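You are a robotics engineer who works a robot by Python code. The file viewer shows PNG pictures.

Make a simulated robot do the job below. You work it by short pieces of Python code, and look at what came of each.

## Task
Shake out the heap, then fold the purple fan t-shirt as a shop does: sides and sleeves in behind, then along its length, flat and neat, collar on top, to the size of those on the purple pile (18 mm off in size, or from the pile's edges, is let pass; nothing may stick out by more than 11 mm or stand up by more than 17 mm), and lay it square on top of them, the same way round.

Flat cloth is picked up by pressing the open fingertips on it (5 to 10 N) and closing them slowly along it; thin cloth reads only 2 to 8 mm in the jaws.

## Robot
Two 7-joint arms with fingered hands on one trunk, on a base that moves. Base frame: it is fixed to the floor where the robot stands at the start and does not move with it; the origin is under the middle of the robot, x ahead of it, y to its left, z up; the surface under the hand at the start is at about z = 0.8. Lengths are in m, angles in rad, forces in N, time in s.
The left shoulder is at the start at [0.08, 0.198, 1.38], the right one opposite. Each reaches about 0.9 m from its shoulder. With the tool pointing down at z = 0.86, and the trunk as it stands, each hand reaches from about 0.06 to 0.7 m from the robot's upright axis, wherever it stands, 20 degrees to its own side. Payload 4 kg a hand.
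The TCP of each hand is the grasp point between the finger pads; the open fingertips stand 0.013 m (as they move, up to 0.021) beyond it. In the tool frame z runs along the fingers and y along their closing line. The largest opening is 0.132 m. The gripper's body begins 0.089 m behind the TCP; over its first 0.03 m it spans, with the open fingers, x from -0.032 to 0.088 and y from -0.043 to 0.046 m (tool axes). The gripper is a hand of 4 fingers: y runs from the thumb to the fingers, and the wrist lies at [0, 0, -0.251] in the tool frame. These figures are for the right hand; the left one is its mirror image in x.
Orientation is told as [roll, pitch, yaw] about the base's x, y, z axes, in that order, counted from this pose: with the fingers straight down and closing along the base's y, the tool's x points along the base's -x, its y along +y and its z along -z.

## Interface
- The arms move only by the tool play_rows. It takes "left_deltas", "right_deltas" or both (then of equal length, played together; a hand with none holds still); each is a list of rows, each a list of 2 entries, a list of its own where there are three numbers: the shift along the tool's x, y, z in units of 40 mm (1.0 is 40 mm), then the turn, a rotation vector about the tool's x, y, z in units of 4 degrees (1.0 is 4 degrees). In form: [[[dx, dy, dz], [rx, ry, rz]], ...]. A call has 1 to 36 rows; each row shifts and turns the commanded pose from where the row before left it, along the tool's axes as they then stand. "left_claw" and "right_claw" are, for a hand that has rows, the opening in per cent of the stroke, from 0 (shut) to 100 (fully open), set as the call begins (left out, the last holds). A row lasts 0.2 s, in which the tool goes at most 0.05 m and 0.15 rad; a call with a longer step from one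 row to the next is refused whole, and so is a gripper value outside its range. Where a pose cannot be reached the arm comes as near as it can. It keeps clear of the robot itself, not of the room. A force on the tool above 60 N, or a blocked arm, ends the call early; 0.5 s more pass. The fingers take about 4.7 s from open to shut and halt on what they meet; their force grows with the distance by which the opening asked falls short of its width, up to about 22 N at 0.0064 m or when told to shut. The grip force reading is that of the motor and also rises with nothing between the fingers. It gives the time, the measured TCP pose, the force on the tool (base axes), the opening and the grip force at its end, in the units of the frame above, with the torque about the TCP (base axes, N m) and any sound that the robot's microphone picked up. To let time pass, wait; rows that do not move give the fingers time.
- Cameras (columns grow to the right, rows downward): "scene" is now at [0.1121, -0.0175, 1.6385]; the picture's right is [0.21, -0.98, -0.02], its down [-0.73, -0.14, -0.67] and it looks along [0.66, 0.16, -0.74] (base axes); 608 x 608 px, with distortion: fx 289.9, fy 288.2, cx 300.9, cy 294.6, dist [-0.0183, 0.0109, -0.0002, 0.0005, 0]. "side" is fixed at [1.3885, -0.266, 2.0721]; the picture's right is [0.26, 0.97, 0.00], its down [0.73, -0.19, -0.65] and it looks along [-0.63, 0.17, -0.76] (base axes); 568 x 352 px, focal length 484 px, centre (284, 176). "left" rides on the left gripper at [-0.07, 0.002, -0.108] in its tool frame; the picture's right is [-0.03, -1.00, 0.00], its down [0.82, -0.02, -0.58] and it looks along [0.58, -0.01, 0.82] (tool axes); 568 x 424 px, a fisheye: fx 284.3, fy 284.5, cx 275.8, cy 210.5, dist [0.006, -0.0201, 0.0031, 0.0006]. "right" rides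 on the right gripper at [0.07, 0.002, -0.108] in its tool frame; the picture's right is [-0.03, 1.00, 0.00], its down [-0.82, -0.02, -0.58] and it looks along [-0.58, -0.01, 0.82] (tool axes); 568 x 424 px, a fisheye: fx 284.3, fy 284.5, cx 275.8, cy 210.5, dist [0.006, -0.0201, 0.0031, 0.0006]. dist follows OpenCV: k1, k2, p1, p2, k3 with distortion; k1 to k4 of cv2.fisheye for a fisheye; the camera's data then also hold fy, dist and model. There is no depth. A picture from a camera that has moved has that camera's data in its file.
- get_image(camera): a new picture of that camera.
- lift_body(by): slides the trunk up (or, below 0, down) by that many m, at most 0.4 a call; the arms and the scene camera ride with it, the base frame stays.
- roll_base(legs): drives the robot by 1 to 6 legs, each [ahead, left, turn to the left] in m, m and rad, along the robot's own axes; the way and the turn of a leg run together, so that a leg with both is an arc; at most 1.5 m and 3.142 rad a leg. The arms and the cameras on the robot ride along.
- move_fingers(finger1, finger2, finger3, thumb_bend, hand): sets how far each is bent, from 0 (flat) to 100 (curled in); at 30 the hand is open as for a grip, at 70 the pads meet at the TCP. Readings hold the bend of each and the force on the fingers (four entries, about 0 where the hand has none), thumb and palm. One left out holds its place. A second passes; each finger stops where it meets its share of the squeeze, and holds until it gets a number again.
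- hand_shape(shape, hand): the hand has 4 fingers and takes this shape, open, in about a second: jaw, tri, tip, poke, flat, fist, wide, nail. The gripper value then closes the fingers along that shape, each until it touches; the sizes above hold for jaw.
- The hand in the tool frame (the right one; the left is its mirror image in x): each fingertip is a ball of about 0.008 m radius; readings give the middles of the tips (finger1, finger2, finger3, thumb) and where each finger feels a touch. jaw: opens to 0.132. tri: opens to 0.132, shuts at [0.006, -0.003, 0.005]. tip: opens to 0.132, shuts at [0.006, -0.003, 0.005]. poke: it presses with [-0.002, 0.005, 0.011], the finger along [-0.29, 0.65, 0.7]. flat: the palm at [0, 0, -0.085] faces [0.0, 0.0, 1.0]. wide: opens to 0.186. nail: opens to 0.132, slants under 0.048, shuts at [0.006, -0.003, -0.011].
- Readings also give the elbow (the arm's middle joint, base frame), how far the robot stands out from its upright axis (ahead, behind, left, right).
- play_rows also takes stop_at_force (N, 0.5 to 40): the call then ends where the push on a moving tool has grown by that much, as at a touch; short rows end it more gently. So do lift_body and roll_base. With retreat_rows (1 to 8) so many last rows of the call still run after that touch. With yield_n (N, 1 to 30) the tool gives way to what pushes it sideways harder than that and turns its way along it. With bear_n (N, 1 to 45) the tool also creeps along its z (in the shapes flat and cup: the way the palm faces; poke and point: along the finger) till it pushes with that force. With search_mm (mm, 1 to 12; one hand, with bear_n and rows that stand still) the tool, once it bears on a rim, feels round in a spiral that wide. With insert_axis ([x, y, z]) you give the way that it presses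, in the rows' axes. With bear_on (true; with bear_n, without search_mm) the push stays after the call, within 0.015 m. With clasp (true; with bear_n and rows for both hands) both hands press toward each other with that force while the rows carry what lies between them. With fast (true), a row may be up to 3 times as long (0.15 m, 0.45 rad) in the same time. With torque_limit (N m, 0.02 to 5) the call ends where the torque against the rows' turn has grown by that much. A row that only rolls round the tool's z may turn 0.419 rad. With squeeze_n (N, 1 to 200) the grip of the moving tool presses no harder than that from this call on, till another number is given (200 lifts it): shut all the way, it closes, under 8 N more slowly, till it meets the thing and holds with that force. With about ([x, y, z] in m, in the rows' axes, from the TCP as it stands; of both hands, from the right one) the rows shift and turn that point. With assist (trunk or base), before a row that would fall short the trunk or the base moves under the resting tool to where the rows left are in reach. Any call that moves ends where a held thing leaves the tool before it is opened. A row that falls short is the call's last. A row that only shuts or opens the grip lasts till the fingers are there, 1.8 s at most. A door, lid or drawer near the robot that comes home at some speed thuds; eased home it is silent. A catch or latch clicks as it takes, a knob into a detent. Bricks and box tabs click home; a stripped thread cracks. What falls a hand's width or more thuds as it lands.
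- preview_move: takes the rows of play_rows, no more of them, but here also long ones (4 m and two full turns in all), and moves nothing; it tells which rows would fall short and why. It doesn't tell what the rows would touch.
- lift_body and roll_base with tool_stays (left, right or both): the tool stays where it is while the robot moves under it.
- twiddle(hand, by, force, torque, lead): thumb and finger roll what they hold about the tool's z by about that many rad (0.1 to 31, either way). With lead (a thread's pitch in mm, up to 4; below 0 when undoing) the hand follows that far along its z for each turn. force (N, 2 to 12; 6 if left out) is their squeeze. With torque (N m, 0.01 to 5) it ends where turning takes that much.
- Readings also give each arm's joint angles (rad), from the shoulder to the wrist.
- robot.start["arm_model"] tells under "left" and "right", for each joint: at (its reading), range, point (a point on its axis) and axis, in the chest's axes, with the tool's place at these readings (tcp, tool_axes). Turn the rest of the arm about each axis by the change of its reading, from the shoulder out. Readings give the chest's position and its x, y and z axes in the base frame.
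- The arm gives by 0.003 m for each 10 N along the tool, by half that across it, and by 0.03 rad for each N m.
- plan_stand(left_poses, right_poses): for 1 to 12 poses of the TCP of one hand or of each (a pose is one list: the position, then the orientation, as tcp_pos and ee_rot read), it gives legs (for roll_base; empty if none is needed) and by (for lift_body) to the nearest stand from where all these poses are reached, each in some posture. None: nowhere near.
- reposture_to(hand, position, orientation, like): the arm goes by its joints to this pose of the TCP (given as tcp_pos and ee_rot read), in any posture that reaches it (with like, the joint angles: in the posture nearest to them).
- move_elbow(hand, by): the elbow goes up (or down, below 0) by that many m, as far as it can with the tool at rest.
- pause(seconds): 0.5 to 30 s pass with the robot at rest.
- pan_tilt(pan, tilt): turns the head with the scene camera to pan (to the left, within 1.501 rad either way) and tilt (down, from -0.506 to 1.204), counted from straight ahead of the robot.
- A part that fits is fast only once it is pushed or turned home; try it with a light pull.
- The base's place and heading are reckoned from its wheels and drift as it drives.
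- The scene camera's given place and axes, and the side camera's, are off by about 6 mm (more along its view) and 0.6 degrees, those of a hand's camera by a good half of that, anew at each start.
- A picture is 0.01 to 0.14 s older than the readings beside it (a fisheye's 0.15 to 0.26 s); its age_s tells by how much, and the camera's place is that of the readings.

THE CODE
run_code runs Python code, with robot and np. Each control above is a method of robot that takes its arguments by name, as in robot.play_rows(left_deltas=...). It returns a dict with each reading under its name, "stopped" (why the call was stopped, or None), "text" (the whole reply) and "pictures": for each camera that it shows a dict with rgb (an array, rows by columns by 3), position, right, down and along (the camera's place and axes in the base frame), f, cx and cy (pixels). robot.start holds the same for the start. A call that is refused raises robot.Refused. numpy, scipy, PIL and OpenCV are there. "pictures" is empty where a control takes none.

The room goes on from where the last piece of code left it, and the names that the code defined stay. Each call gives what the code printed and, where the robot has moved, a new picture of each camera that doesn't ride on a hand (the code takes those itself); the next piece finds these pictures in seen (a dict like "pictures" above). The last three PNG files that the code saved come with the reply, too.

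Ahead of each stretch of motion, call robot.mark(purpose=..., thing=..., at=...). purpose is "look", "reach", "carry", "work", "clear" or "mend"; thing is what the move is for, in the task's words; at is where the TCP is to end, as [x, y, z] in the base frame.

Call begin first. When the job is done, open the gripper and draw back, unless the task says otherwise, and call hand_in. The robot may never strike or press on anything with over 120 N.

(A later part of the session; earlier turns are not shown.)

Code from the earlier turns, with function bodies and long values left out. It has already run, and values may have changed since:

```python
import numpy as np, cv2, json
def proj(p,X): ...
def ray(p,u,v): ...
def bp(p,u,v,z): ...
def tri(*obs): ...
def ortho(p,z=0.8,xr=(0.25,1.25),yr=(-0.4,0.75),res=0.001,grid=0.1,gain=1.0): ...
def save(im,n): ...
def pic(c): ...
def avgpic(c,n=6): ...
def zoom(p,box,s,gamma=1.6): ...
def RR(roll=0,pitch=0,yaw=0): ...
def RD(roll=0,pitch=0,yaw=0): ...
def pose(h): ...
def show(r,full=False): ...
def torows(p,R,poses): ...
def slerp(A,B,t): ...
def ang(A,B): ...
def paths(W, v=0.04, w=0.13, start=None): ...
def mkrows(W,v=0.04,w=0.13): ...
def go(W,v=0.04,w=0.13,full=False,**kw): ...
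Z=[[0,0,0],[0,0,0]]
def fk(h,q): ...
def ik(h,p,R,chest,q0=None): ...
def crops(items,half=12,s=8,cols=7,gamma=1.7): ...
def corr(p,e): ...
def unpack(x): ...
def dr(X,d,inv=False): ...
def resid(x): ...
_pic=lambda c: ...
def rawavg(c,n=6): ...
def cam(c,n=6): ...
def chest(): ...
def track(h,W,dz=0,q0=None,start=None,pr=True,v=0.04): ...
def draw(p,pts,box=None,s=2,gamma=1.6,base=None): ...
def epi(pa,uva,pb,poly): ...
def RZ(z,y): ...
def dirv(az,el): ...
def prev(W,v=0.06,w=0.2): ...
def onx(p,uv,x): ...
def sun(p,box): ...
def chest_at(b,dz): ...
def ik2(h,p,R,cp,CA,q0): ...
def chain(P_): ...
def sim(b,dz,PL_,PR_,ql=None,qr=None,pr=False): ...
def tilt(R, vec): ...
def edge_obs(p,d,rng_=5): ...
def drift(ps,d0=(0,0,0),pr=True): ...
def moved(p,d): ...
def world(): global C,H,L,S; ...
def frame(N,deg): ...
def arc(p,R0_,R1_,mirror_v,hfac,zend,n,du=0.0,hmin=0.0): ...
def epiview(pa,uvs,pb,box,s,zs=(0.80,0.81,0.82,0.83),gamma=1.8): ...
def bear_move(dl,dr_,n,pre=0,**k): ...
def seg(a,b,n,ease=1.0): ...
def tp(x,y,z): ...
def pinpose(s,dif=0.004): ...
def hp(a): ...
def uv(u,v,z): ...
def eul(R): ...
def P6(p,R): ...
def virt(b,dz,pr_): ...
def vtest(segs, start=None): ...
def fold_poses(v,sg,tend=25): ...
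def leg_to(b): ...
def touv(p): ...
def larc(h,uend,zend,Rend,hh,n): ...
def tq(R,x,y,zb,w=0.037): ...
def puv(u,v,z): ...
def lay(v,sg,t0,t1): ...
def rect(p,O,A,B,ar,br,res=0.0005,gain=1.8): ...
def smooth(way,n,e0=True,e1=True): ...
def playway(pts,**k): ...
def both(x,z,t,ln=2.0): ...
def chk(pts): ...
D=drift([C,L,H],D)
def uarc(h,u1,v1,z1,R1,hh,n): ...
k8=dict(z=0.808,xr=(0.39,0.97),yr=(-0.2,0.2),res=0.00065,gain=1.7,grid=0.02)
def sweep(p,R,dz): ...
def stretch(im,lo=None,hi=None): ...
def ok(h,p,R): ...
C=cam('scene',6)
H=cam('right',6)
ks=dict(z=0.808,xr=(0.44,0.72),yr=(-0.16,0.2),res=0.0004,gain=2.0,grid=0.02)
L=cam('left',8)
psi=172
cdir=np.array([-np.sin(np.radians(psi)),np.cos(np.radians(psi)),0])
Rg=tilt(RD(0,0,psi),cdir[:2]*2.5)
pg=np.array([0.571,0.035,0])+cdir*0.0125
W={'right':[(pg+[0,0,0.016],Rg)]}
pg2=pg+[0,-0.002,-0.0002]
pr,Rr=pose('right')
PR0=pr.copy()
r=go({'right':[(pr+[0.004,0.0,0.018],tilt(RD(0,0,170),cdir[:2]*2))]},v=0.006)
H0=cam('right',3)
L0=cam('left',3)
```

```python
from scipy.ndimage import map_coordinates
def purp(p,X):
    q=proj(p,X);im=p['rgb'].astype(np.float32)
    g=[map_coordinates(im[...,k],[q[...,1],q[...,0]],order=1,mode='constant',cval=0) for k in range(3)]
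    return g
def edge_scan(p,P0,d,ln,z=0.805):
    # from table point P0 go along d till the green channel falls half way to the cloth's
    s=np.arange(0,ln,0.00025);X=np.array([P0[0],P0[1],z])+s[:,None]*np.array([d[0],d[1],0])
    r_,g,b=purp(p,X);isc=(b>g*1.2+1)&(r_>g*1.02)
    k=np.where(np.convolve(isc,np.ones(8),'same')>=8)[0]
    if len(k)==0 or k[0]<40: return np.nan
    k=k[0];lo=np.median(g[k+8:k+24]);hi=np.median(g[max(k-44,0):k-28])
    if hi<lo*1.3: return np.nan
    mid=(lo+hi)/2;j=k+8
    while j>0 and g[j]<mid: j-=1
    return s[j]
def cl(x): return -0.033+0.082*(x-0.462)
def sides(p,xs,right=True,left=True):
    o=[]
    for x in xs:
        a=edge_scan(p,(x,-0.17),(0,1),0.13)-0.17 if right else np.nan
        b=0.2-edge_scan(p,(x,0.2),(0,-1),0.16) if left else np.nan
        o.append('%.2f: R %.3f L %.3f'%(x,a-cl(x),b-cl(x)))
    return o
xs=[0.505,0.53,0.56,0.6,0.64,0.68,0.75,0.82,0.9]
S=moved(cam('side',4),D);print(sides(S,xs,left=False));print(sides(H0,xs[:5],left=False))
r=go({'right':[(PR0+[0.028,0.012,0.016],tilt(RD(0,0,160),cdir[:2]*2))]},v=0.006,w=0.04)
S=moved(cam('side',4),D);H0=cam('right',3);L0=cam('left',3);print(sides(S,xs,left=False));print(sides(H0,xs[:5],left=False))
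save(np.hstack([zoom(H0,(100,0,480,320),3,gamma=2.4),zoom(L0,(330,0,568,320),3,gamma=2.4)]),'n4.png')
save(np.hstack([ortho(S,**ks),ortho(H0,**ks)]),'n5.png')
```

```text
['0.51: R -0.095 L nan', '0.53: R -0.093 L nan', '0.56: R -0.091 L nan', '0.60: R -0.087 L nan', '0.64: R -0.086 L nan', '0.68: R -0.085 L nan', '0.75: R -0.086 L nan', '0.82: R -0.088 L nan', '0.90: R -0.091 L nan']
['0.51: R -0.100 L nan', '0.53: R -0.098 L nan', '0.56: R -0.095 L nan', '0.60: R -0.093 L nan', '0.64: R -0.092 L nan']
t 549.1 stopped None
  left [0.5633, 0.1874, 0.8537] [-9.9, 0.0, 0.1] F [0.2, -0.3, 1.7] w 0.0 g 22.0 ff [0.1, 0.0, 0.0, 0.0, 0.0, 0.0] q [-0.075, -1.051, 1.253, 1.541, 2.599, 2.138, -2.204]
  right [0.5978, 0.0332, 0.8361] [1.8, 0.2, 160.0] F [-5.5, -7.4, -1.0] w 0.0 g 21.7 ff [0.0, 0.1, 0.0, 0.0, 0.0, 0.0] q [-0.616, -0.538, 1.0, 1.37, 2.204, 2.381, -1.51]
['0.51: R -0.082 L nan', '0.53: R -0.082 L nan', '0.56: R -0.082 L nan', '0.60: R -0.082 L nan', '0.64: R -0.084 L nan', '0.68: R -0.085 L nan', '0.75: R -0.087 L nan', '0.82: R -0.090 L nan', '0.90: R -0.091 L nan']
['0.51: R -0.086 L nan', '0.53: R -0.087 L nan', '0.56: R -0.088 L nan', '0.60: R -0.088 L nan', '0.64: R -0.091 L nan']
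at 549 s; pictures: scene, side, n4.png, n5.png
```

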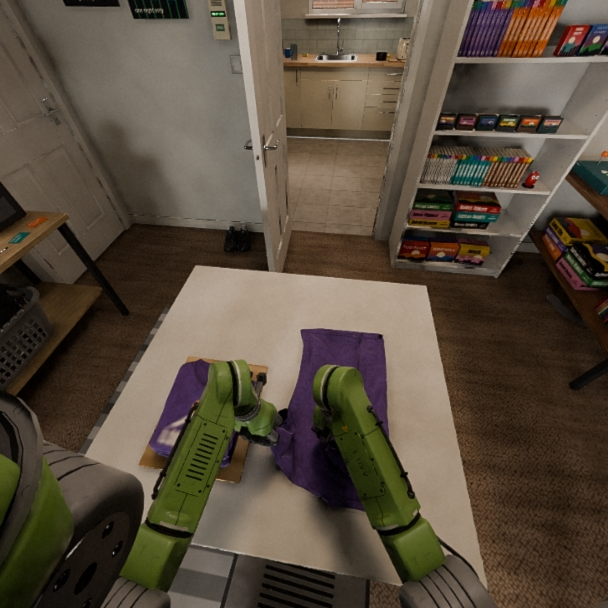

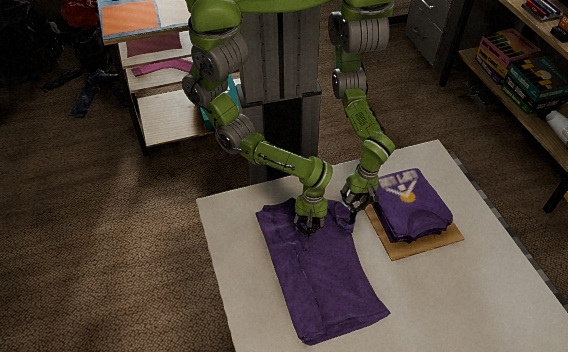

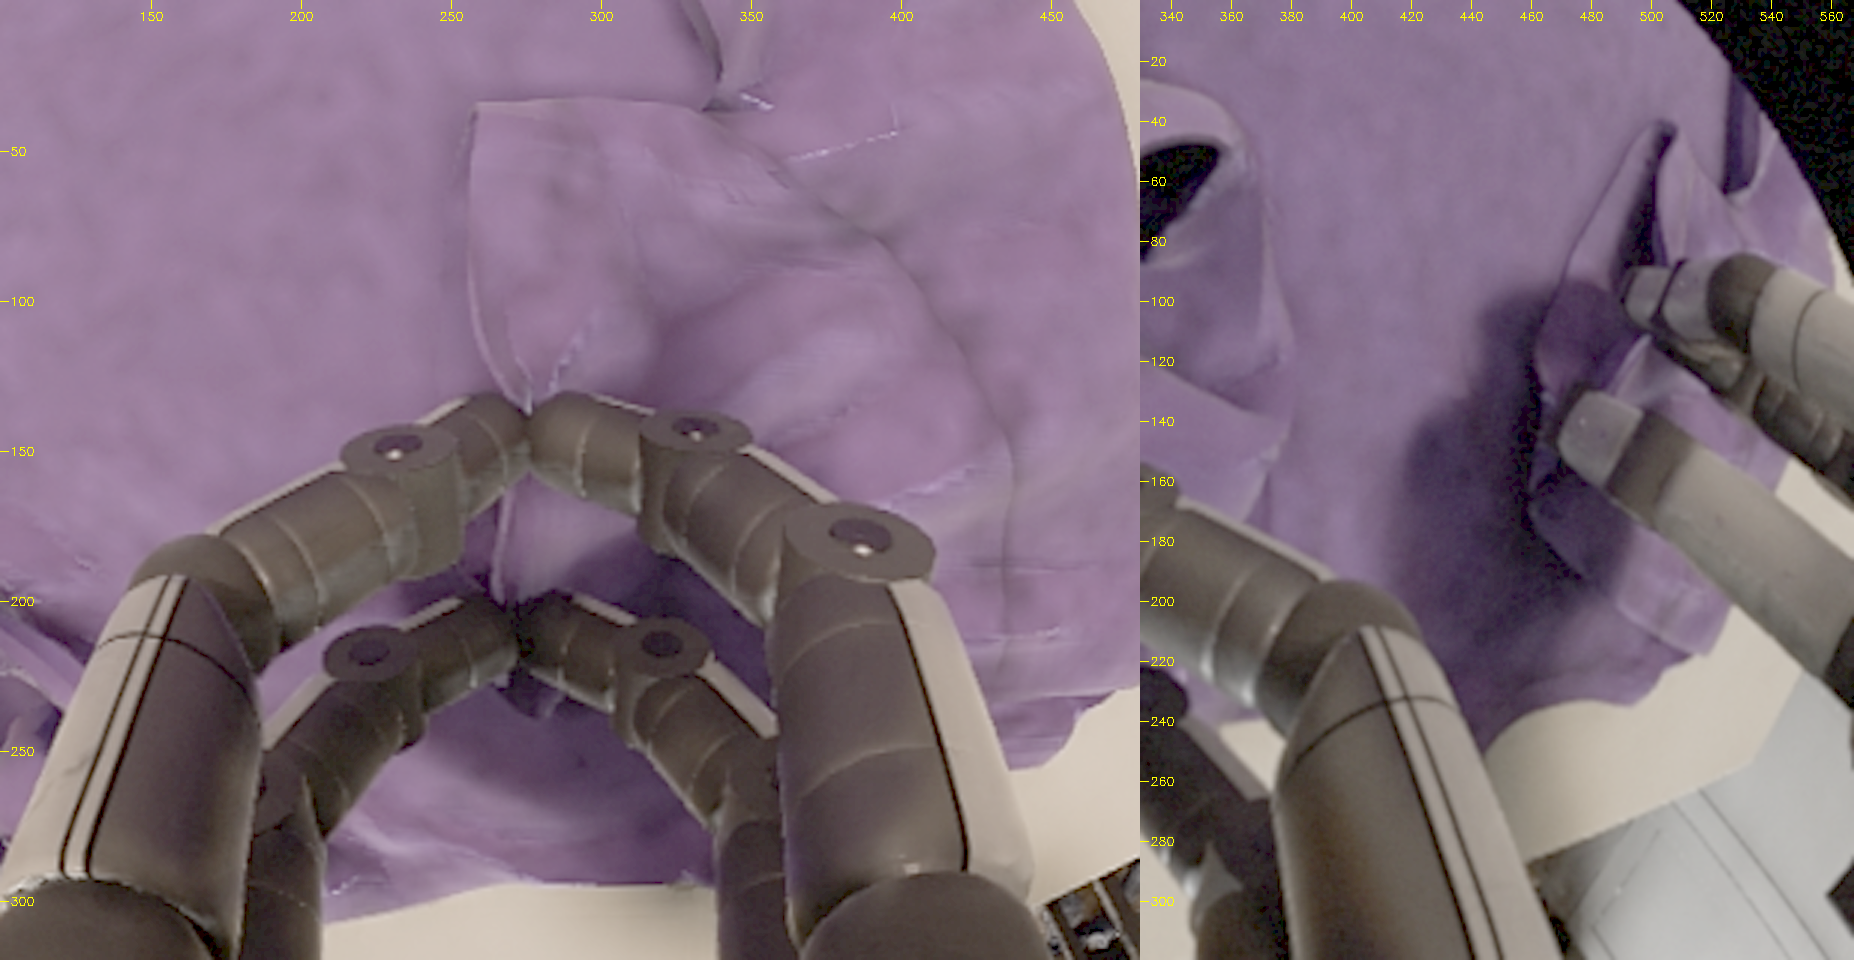

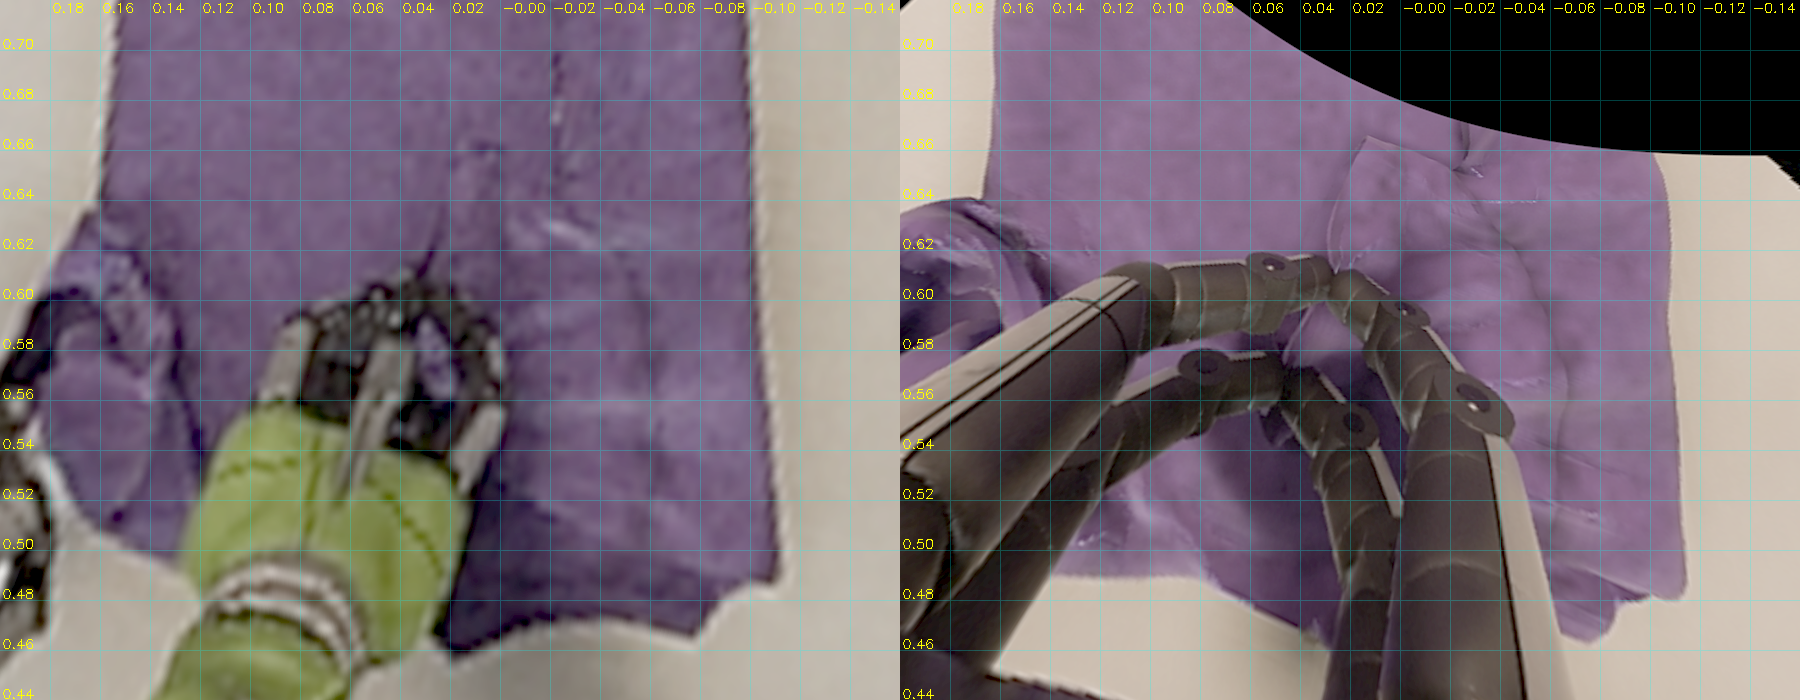

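```python
pl,Rl=pose('left');pr,Rr=pose('right')
robot.mark(purpose='mend',thing='purple fan t-shirt: lay both cuffs down',at=[0.598,0.04,0.826])
r=go({'left':[(np.array([0.566,0.198,0.827]),Rl)],'right':[(pr+[0.0,0.006,-0.011],Rr)]},v=0.008)
pl,Rl=pose('left');pr,Rr=pose('right')
robot.mark(purpose='clear',thing='purple fan t-shirt: let the cuffs go',at=[0.598,0.04,0.88])
WL=seg((pl,Rl),(pl+[0,0.003,0.009],Rl),4)+seg((pl+[0,0.003,0.009],Rl),(pl+[0.0,-0.005,0.065],RD(0,0,0)),4)
WR=seg((pr,Rr),(pr+[0,0.004,0.008],Rr),4)+seg((pr+[0,0.004,0.008],Rr),(pr+[0.0,-0.012,0.075],RD(0,0,172)),4)
r=show(robot.play_rows(left_deltas=torows(pl,Rl,WL),right_deltas=torows(pr,Rr,WR),left_claw=26,right_claw=26))
world()
save(np.hstack([zoom(L,(0,0,568,424),1.7,gamma=2.2),zoom(H,(0,0,568,424),1.7,gamma=2.2)]),'o1.png')
ks=dict(z=0.808,xr=(0.44,0.72),yr=(-0.13,0.25),res=0.0004,gain=2.0,grid=0.02)
save(np.hstack([ortho(L,**ks),ortho(H,**ks)]),'o2.png')
print(sides(S,xs,left=False));print(sides(H,xs[:5],left=False))
```

```text
t 550.4 stopped None
  left [0.5658, 0.1975, 0.8274] [-10.0, 0.1, 0.1] F [0.2, -1.0, 1.8] w 0.0 g 22.2 ff [0.0, 0.0, 0.0, 0.1, 0.0, 0.0] q [-0.031, -0.99, 1.168, 1.522, 2.627, 2.091, -2.225]
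  right [0.5972, 0.0395, 0.8246] [1.9, 0.2, 160.0] F [-5.7, -7.7, -0.5] w 0.0 g 21.7 ff [0.0, 0.0, 0.1, 0.0, 0.1, 0.0] q [-0.632, -0.527, 0.995, 1.34, 2.236, 2.339, -1.464]
t 552.7 stopped None
  left [0.5657, 0.1927, 0.8925] [0.0, -0.5, 0.1] F [-0.4, 1.5, -0.3] w 0.0335 g 0.0 ff [0.0, 0.1, 0.0, 0.0, 0.1, 0.0] q [-0.23, -1.1, 1.388, 1.562, 2.302, 2.325, -2.192]
  right [0.5973, 0.0278, 0.9003] [-0.1, 0.3, 171.8] F [-5.5, -7.7, 2.0] w 0.0346 g 0.0 ff [0.0, 0.0, 0.0, 0.0, 0.0, 0.0] q [-0.592, -0.698, 1.314, 1.333, 2.094, 2.553, -1.869]
['0.51: R -0.081 L nan', '0.53: R -0.081 L nan', '0.56: R -0.079 L nan', '0.60: R -0.080 L nan', '0.64: R -0.082 L nan', '0.68: R -0.085 L nan', '0.75: R -0.087 L nan', '0.82: R -0.090 L nan', '0.90: R -0.091 L nan']
['0.51: R nan L nan', '0.53: R nan L nan', '0.56: R -0.083 L nan', '0.60: R -0.083 L nan', '0.64: R -0.087 L nan']
at 553 s; pictures: scene, side, o1.png, o2.png
```

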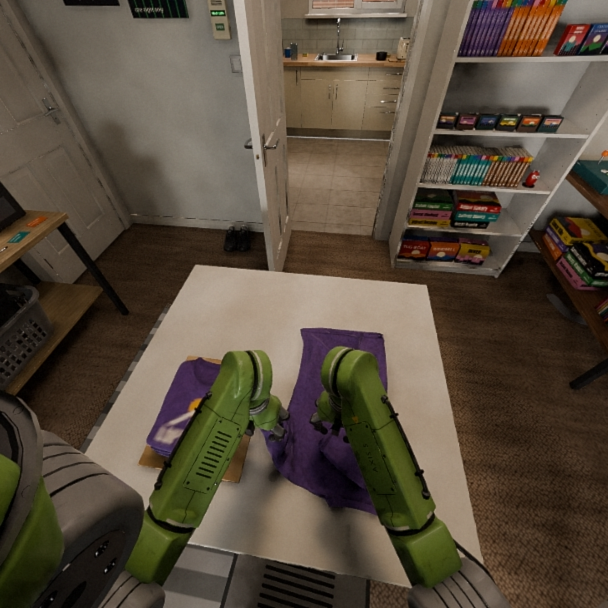

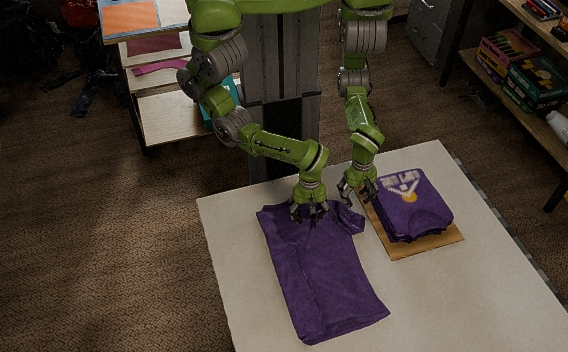

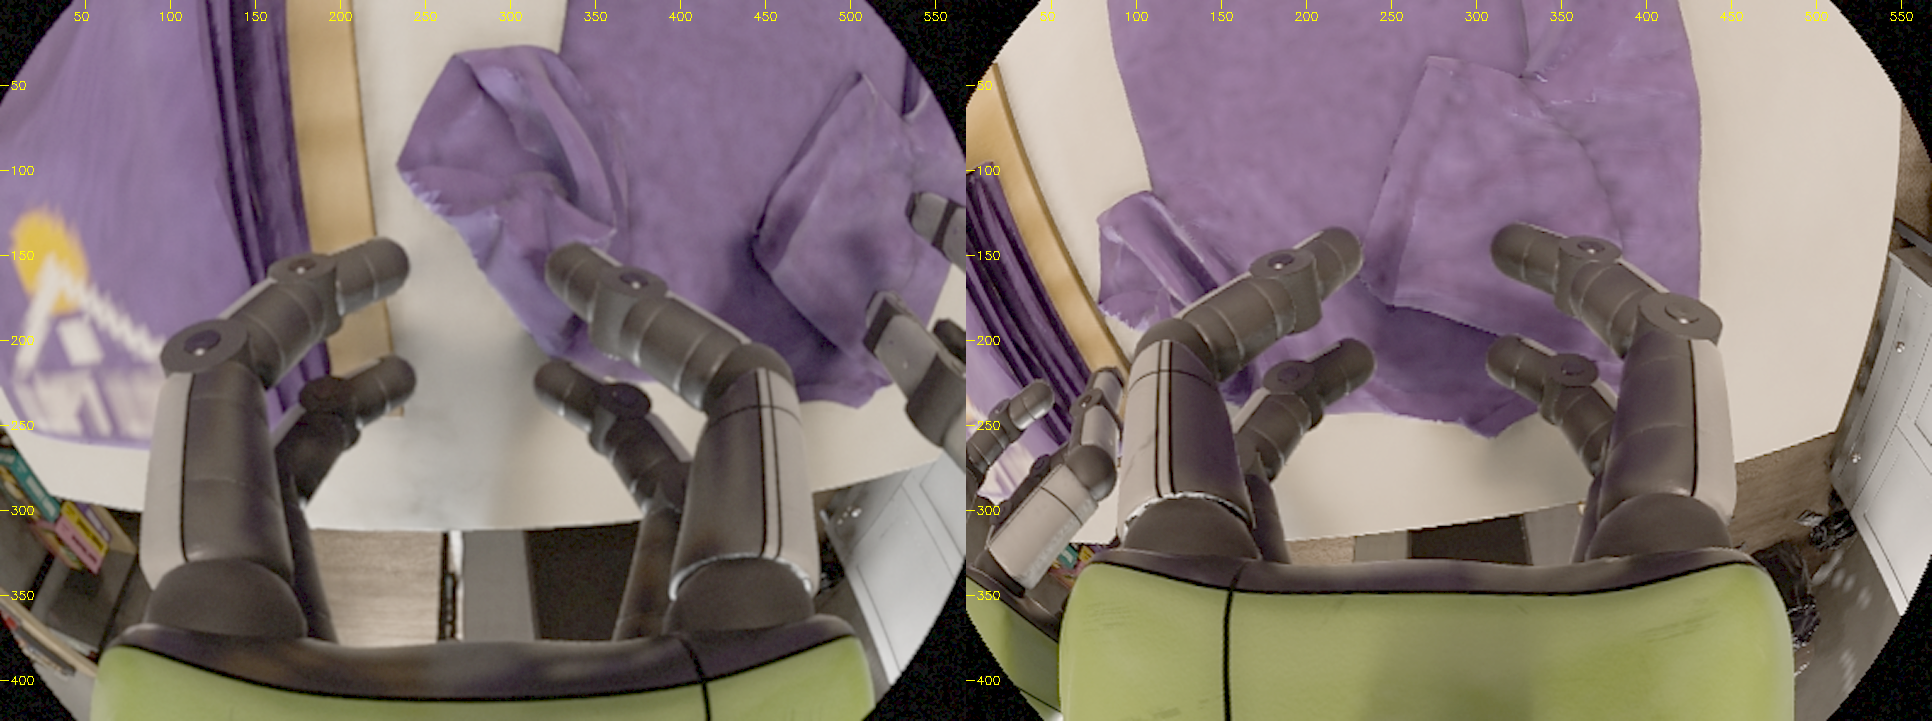

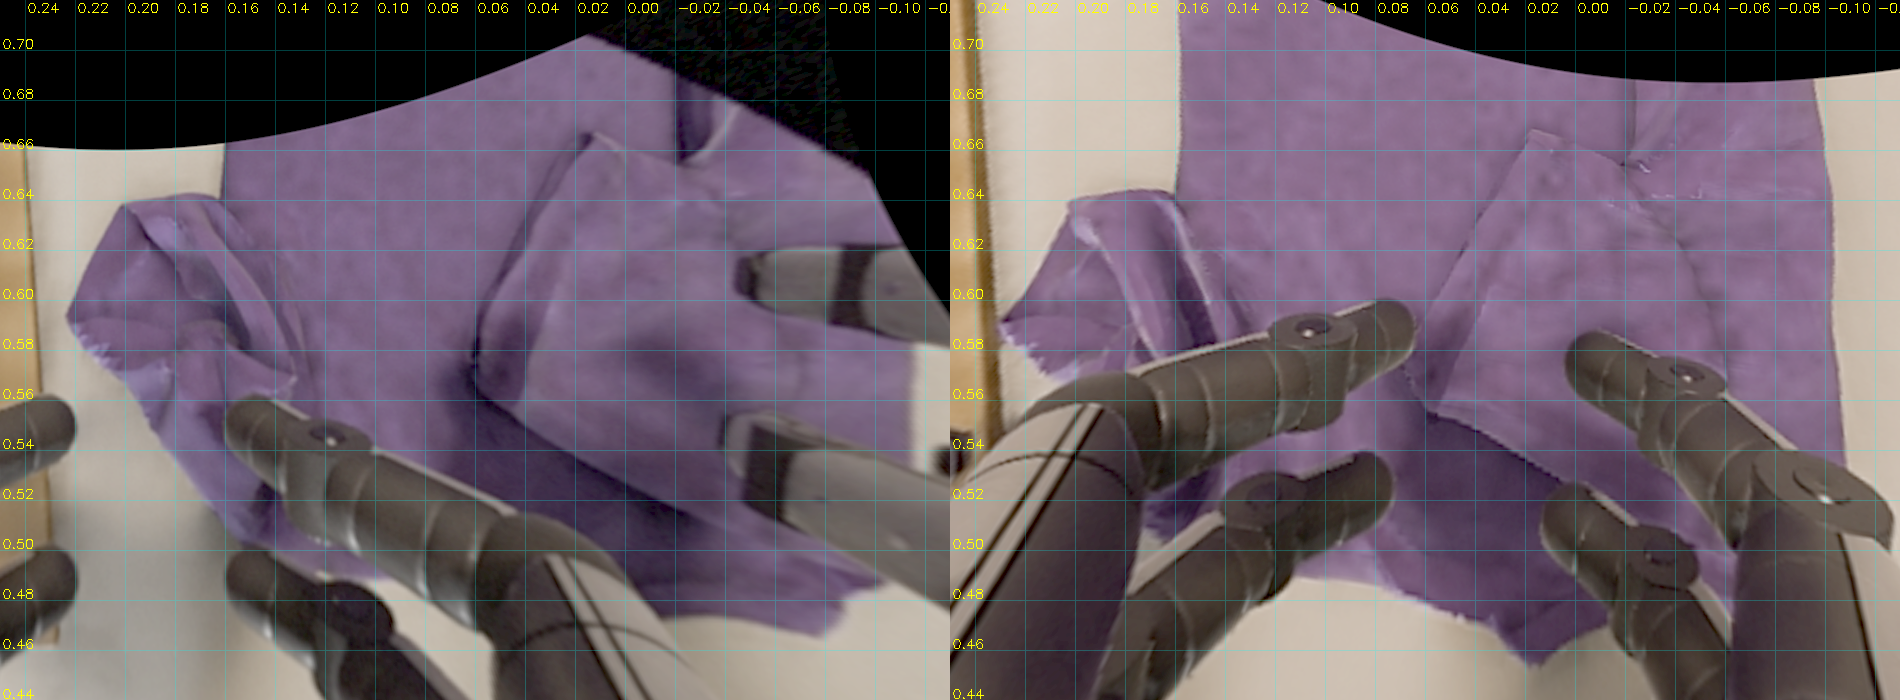

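```python
L=cam('left',10);H=cam('right',10);S=moved(cam('side',10),D)
a=zoom(L,(222,15,392,225),4.5,gamma=2.2);b=zoom(H,(65,100,200,257),6,gamma=2.2)
n=min(len(a),len(b));save(np.hstack([a[:n],b[:n]]),'p1.png');save(np.hstack([stretch(a[:n]),stretch(b[:n])]),'p2.png')
save(zoom(S,(315,190,375,245),14,gamma=2.4),'p3.png')
```

```text
at 553 s; pictures: p1.png, p2.png, p3.png
```

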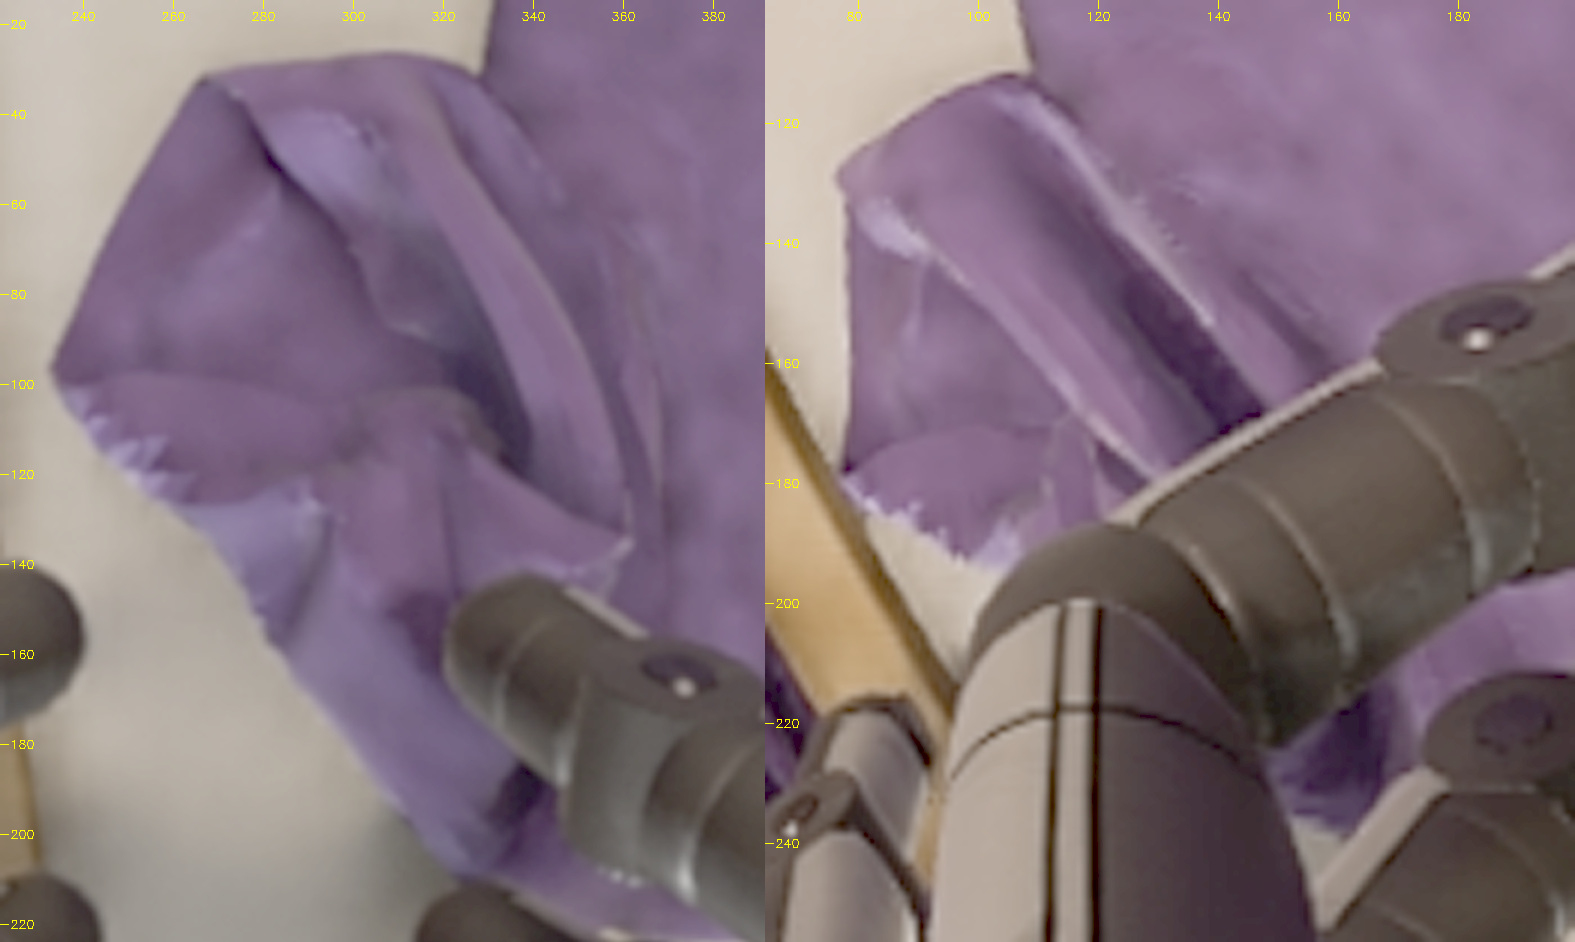

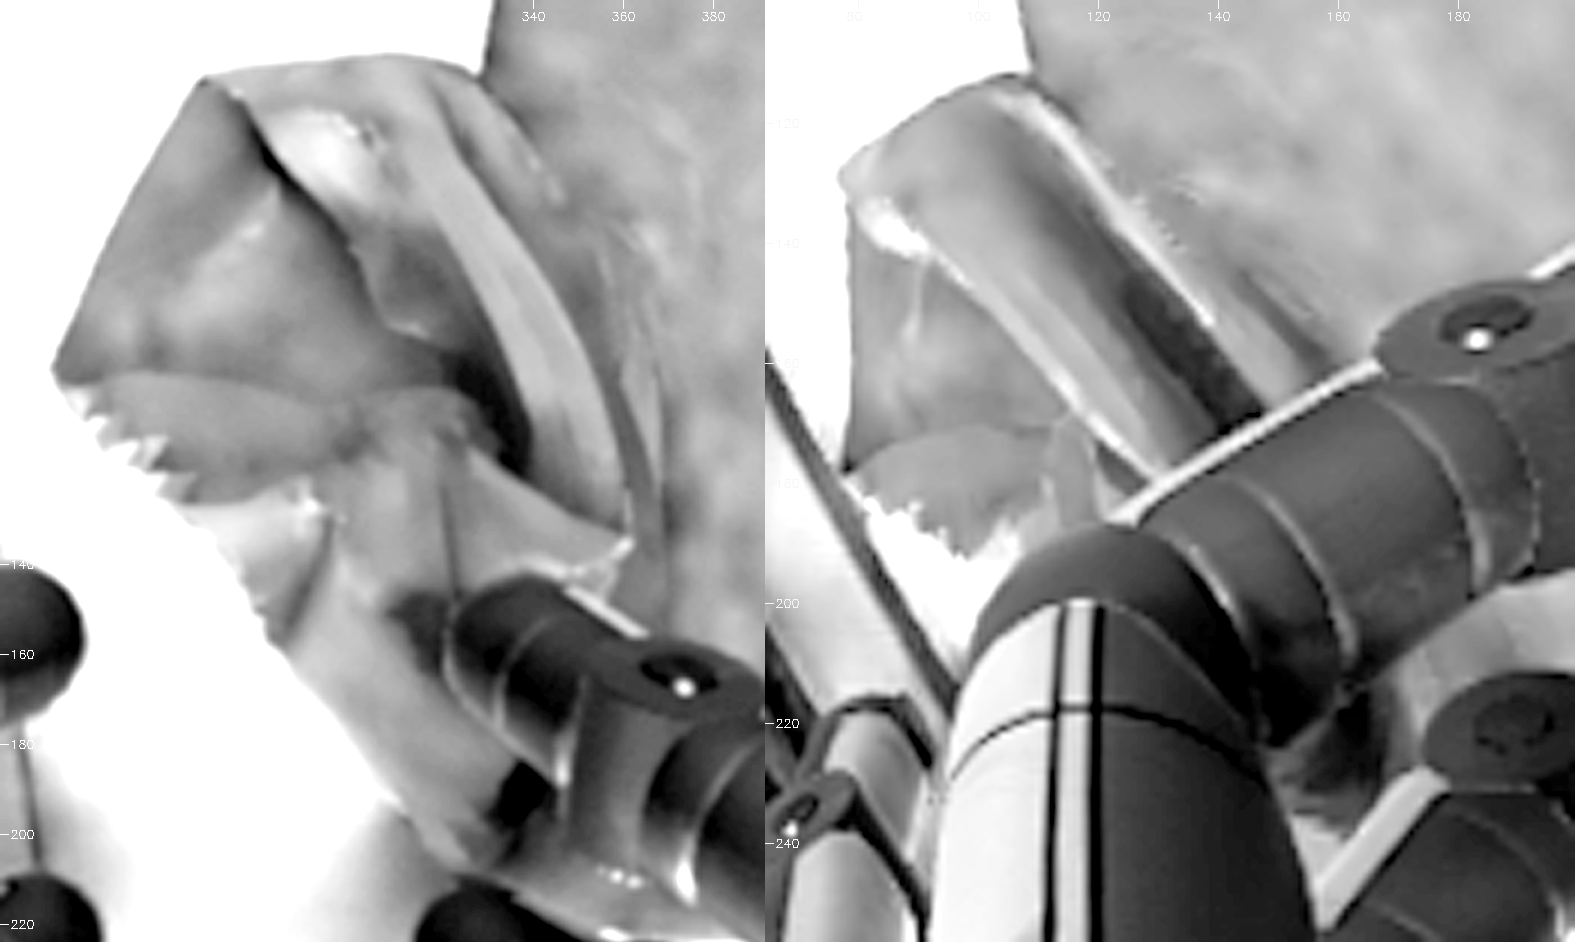

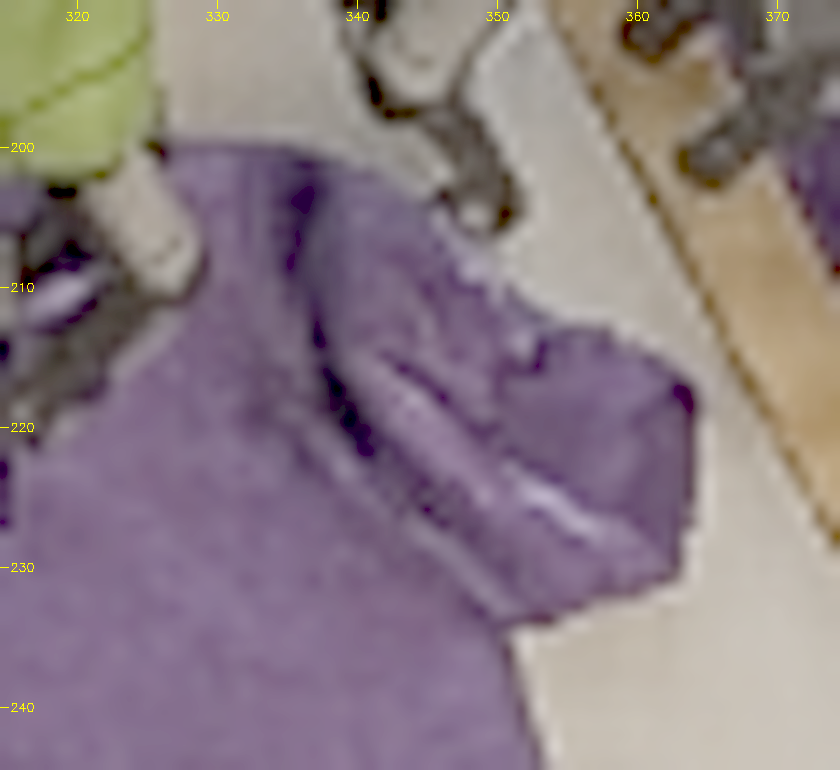

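```python
for nm,l,h in[('underarm',(267,32),(77,129)),('apex',(233,96),(78,178)),('junction',(301,107),(112,171)),('loop',(318,101),(116,168)),('armpit',(329,31),(110,114)),('valley',(289,122),(108,186)),('ridge',(318,60),(98,147)),('ridge2',(336,105),(118,170))]:
    X,e=tri((L,*l),(H,*h));print(nm,X,np.round(e,4))
for z in(0.812,):
    kk=dict(z=z,xr=(0.49,0.66),yr=(0.10,0.25),res=0.0002,gain=2.0,grid=0.01)
    save(np.hstack([ortho(L,**kk),ortho(H,**kk)]),'p4.png')
```

```text
underarm [0.6383 0.2013 0.8089] [0.0005 0.0005]
apex [0.5946 0.2226 0.8136] [0.0007 0.0007]
junction [0.5897 0.1781 0.8135] [0.0013 0.0013]
loop [0.5947 0.1678 0.8193] [0.0003 0.0003]
armpit [0.6404 0.1615 0.8063] [0.0004 0.0004]
valley [0.5795 0.1858 0.819 ] [0.0003 0.0003]
ridge [0.621  0.1706 0.8276] [0.0008 0.0008]
ridge2 [0.5959 0.1584 0.8303] [0.0008 0.0008]
at 553 s; pictures: p4.png
```

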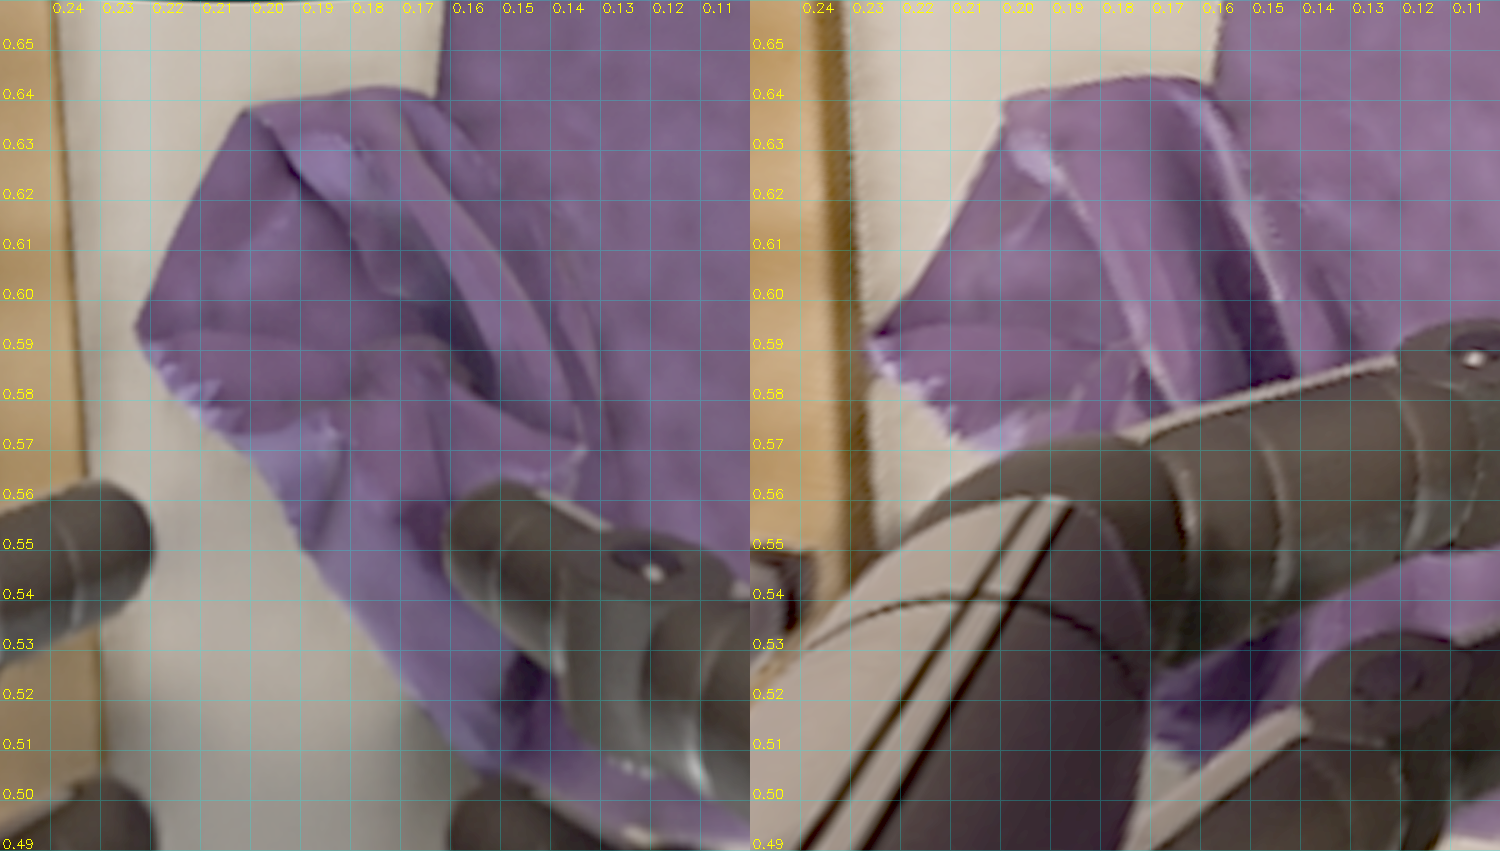

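```python
robot.mark(purpose='mend',thing='purple fan t-shirt: hold the shoulder, stroke the left sleeve flat',at=[0.555,-0.09,0.818])
md=np.array([-np.sin(np.radians(25)),np.cos(np.radians(25)),0])
Ri=tilt(RD(0,0,25),md[:2]*10)
W={'left':[(np.array([0.61,0.12,0.875]),Ri)],'right':[(np.array([0.565,-0.05,0.865]),RD(0,0,182)),(np.array([0.555,-0.07,0.826]),RD(0,0,184))]}
r=prev(W)
if 'every row' in r['text']:
    r=go(W,v=0.018,w=0.08,left_claw=0)
    r=bear_move(None,[0,-0.018,0],6,pre=5,bear_n=4,bear_on=True)
world();L=cam('left',5)
print(sides(S,xs))
save(np.hstack([ortho(L,**ks),ortho(S,**ks)]),'q1.png')
save(np.hstack([ortho(C,**k8),ortho(S,**k8)]),'q2.png')
save(zoom(L,(0,0,568,424),1.8,gamma=2.2),'q3.png')
```

```text
3 rows: ['every row is in reach']
t 554.5 stopped None
  left [0.6098, 0.1204, 0.8745] [10.1, 0.4, 25.0] F [0.4, -0.6, 0.7] w 0.0 g 3.2 ff [0.0, 0.0, 0.1, 0.1, 0.1, 0.0] q [-0.511, -0.654, 1.361, 1.114, 2.026, 2.557, -1.682]
  right [0.5655, -0.0502, 0.8648] [-0.2, 0.1, -178.1] F [-5.6, -7.5, -0.7] w 0.0346 g 0.1 ff [0.1, 0.0, 0.1, 0.0, 0.0, 0.0] q [-0.398, -0.937, 1.225, 1.566, 2.241, 2.36, -2.091]
t 557.2 stopped None
  left [0.6099, 0.1204, 0.875] [10.1, 0.3, 24.9] F [0.7, -1.1, 0.3] w 0.0005 g 2.5 ff [0.0, 0.0, 0.0, 0.0, 0.1, 0.0] q [-0.511, -0.656, 1.363, 1.115, 2.026, 2.557, -1.686]
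  right [0.5653, -0.0685, 0.8444] [-0.2, 0.1, -178.1] F [-5.3, -7.0, -0.3] w 0.0346 g 0.1 ff [0.1, 0.0, 0.1, 0.1, 0.1, 0.0] q [-0.328, -0.932, 1.159, 1.578, 2.299, 2.276, -2.103]
['0.51: R nan L 0.130', '0.53: R -0.065 L 0.120', '0.56: R nan L 0.200', '0.60: R -0.080 L nan', '0.64: R -0.082 L 0.191', '0.68: R -0.085 L 0.173', '0.75: R -0.087 L 0.163', '0.82: R -0.090 L 0.162', '0.90: R -0.091 L 0.175']
at 557 s; pictures: scene, side, q1.png, q2.png, q3.png
```

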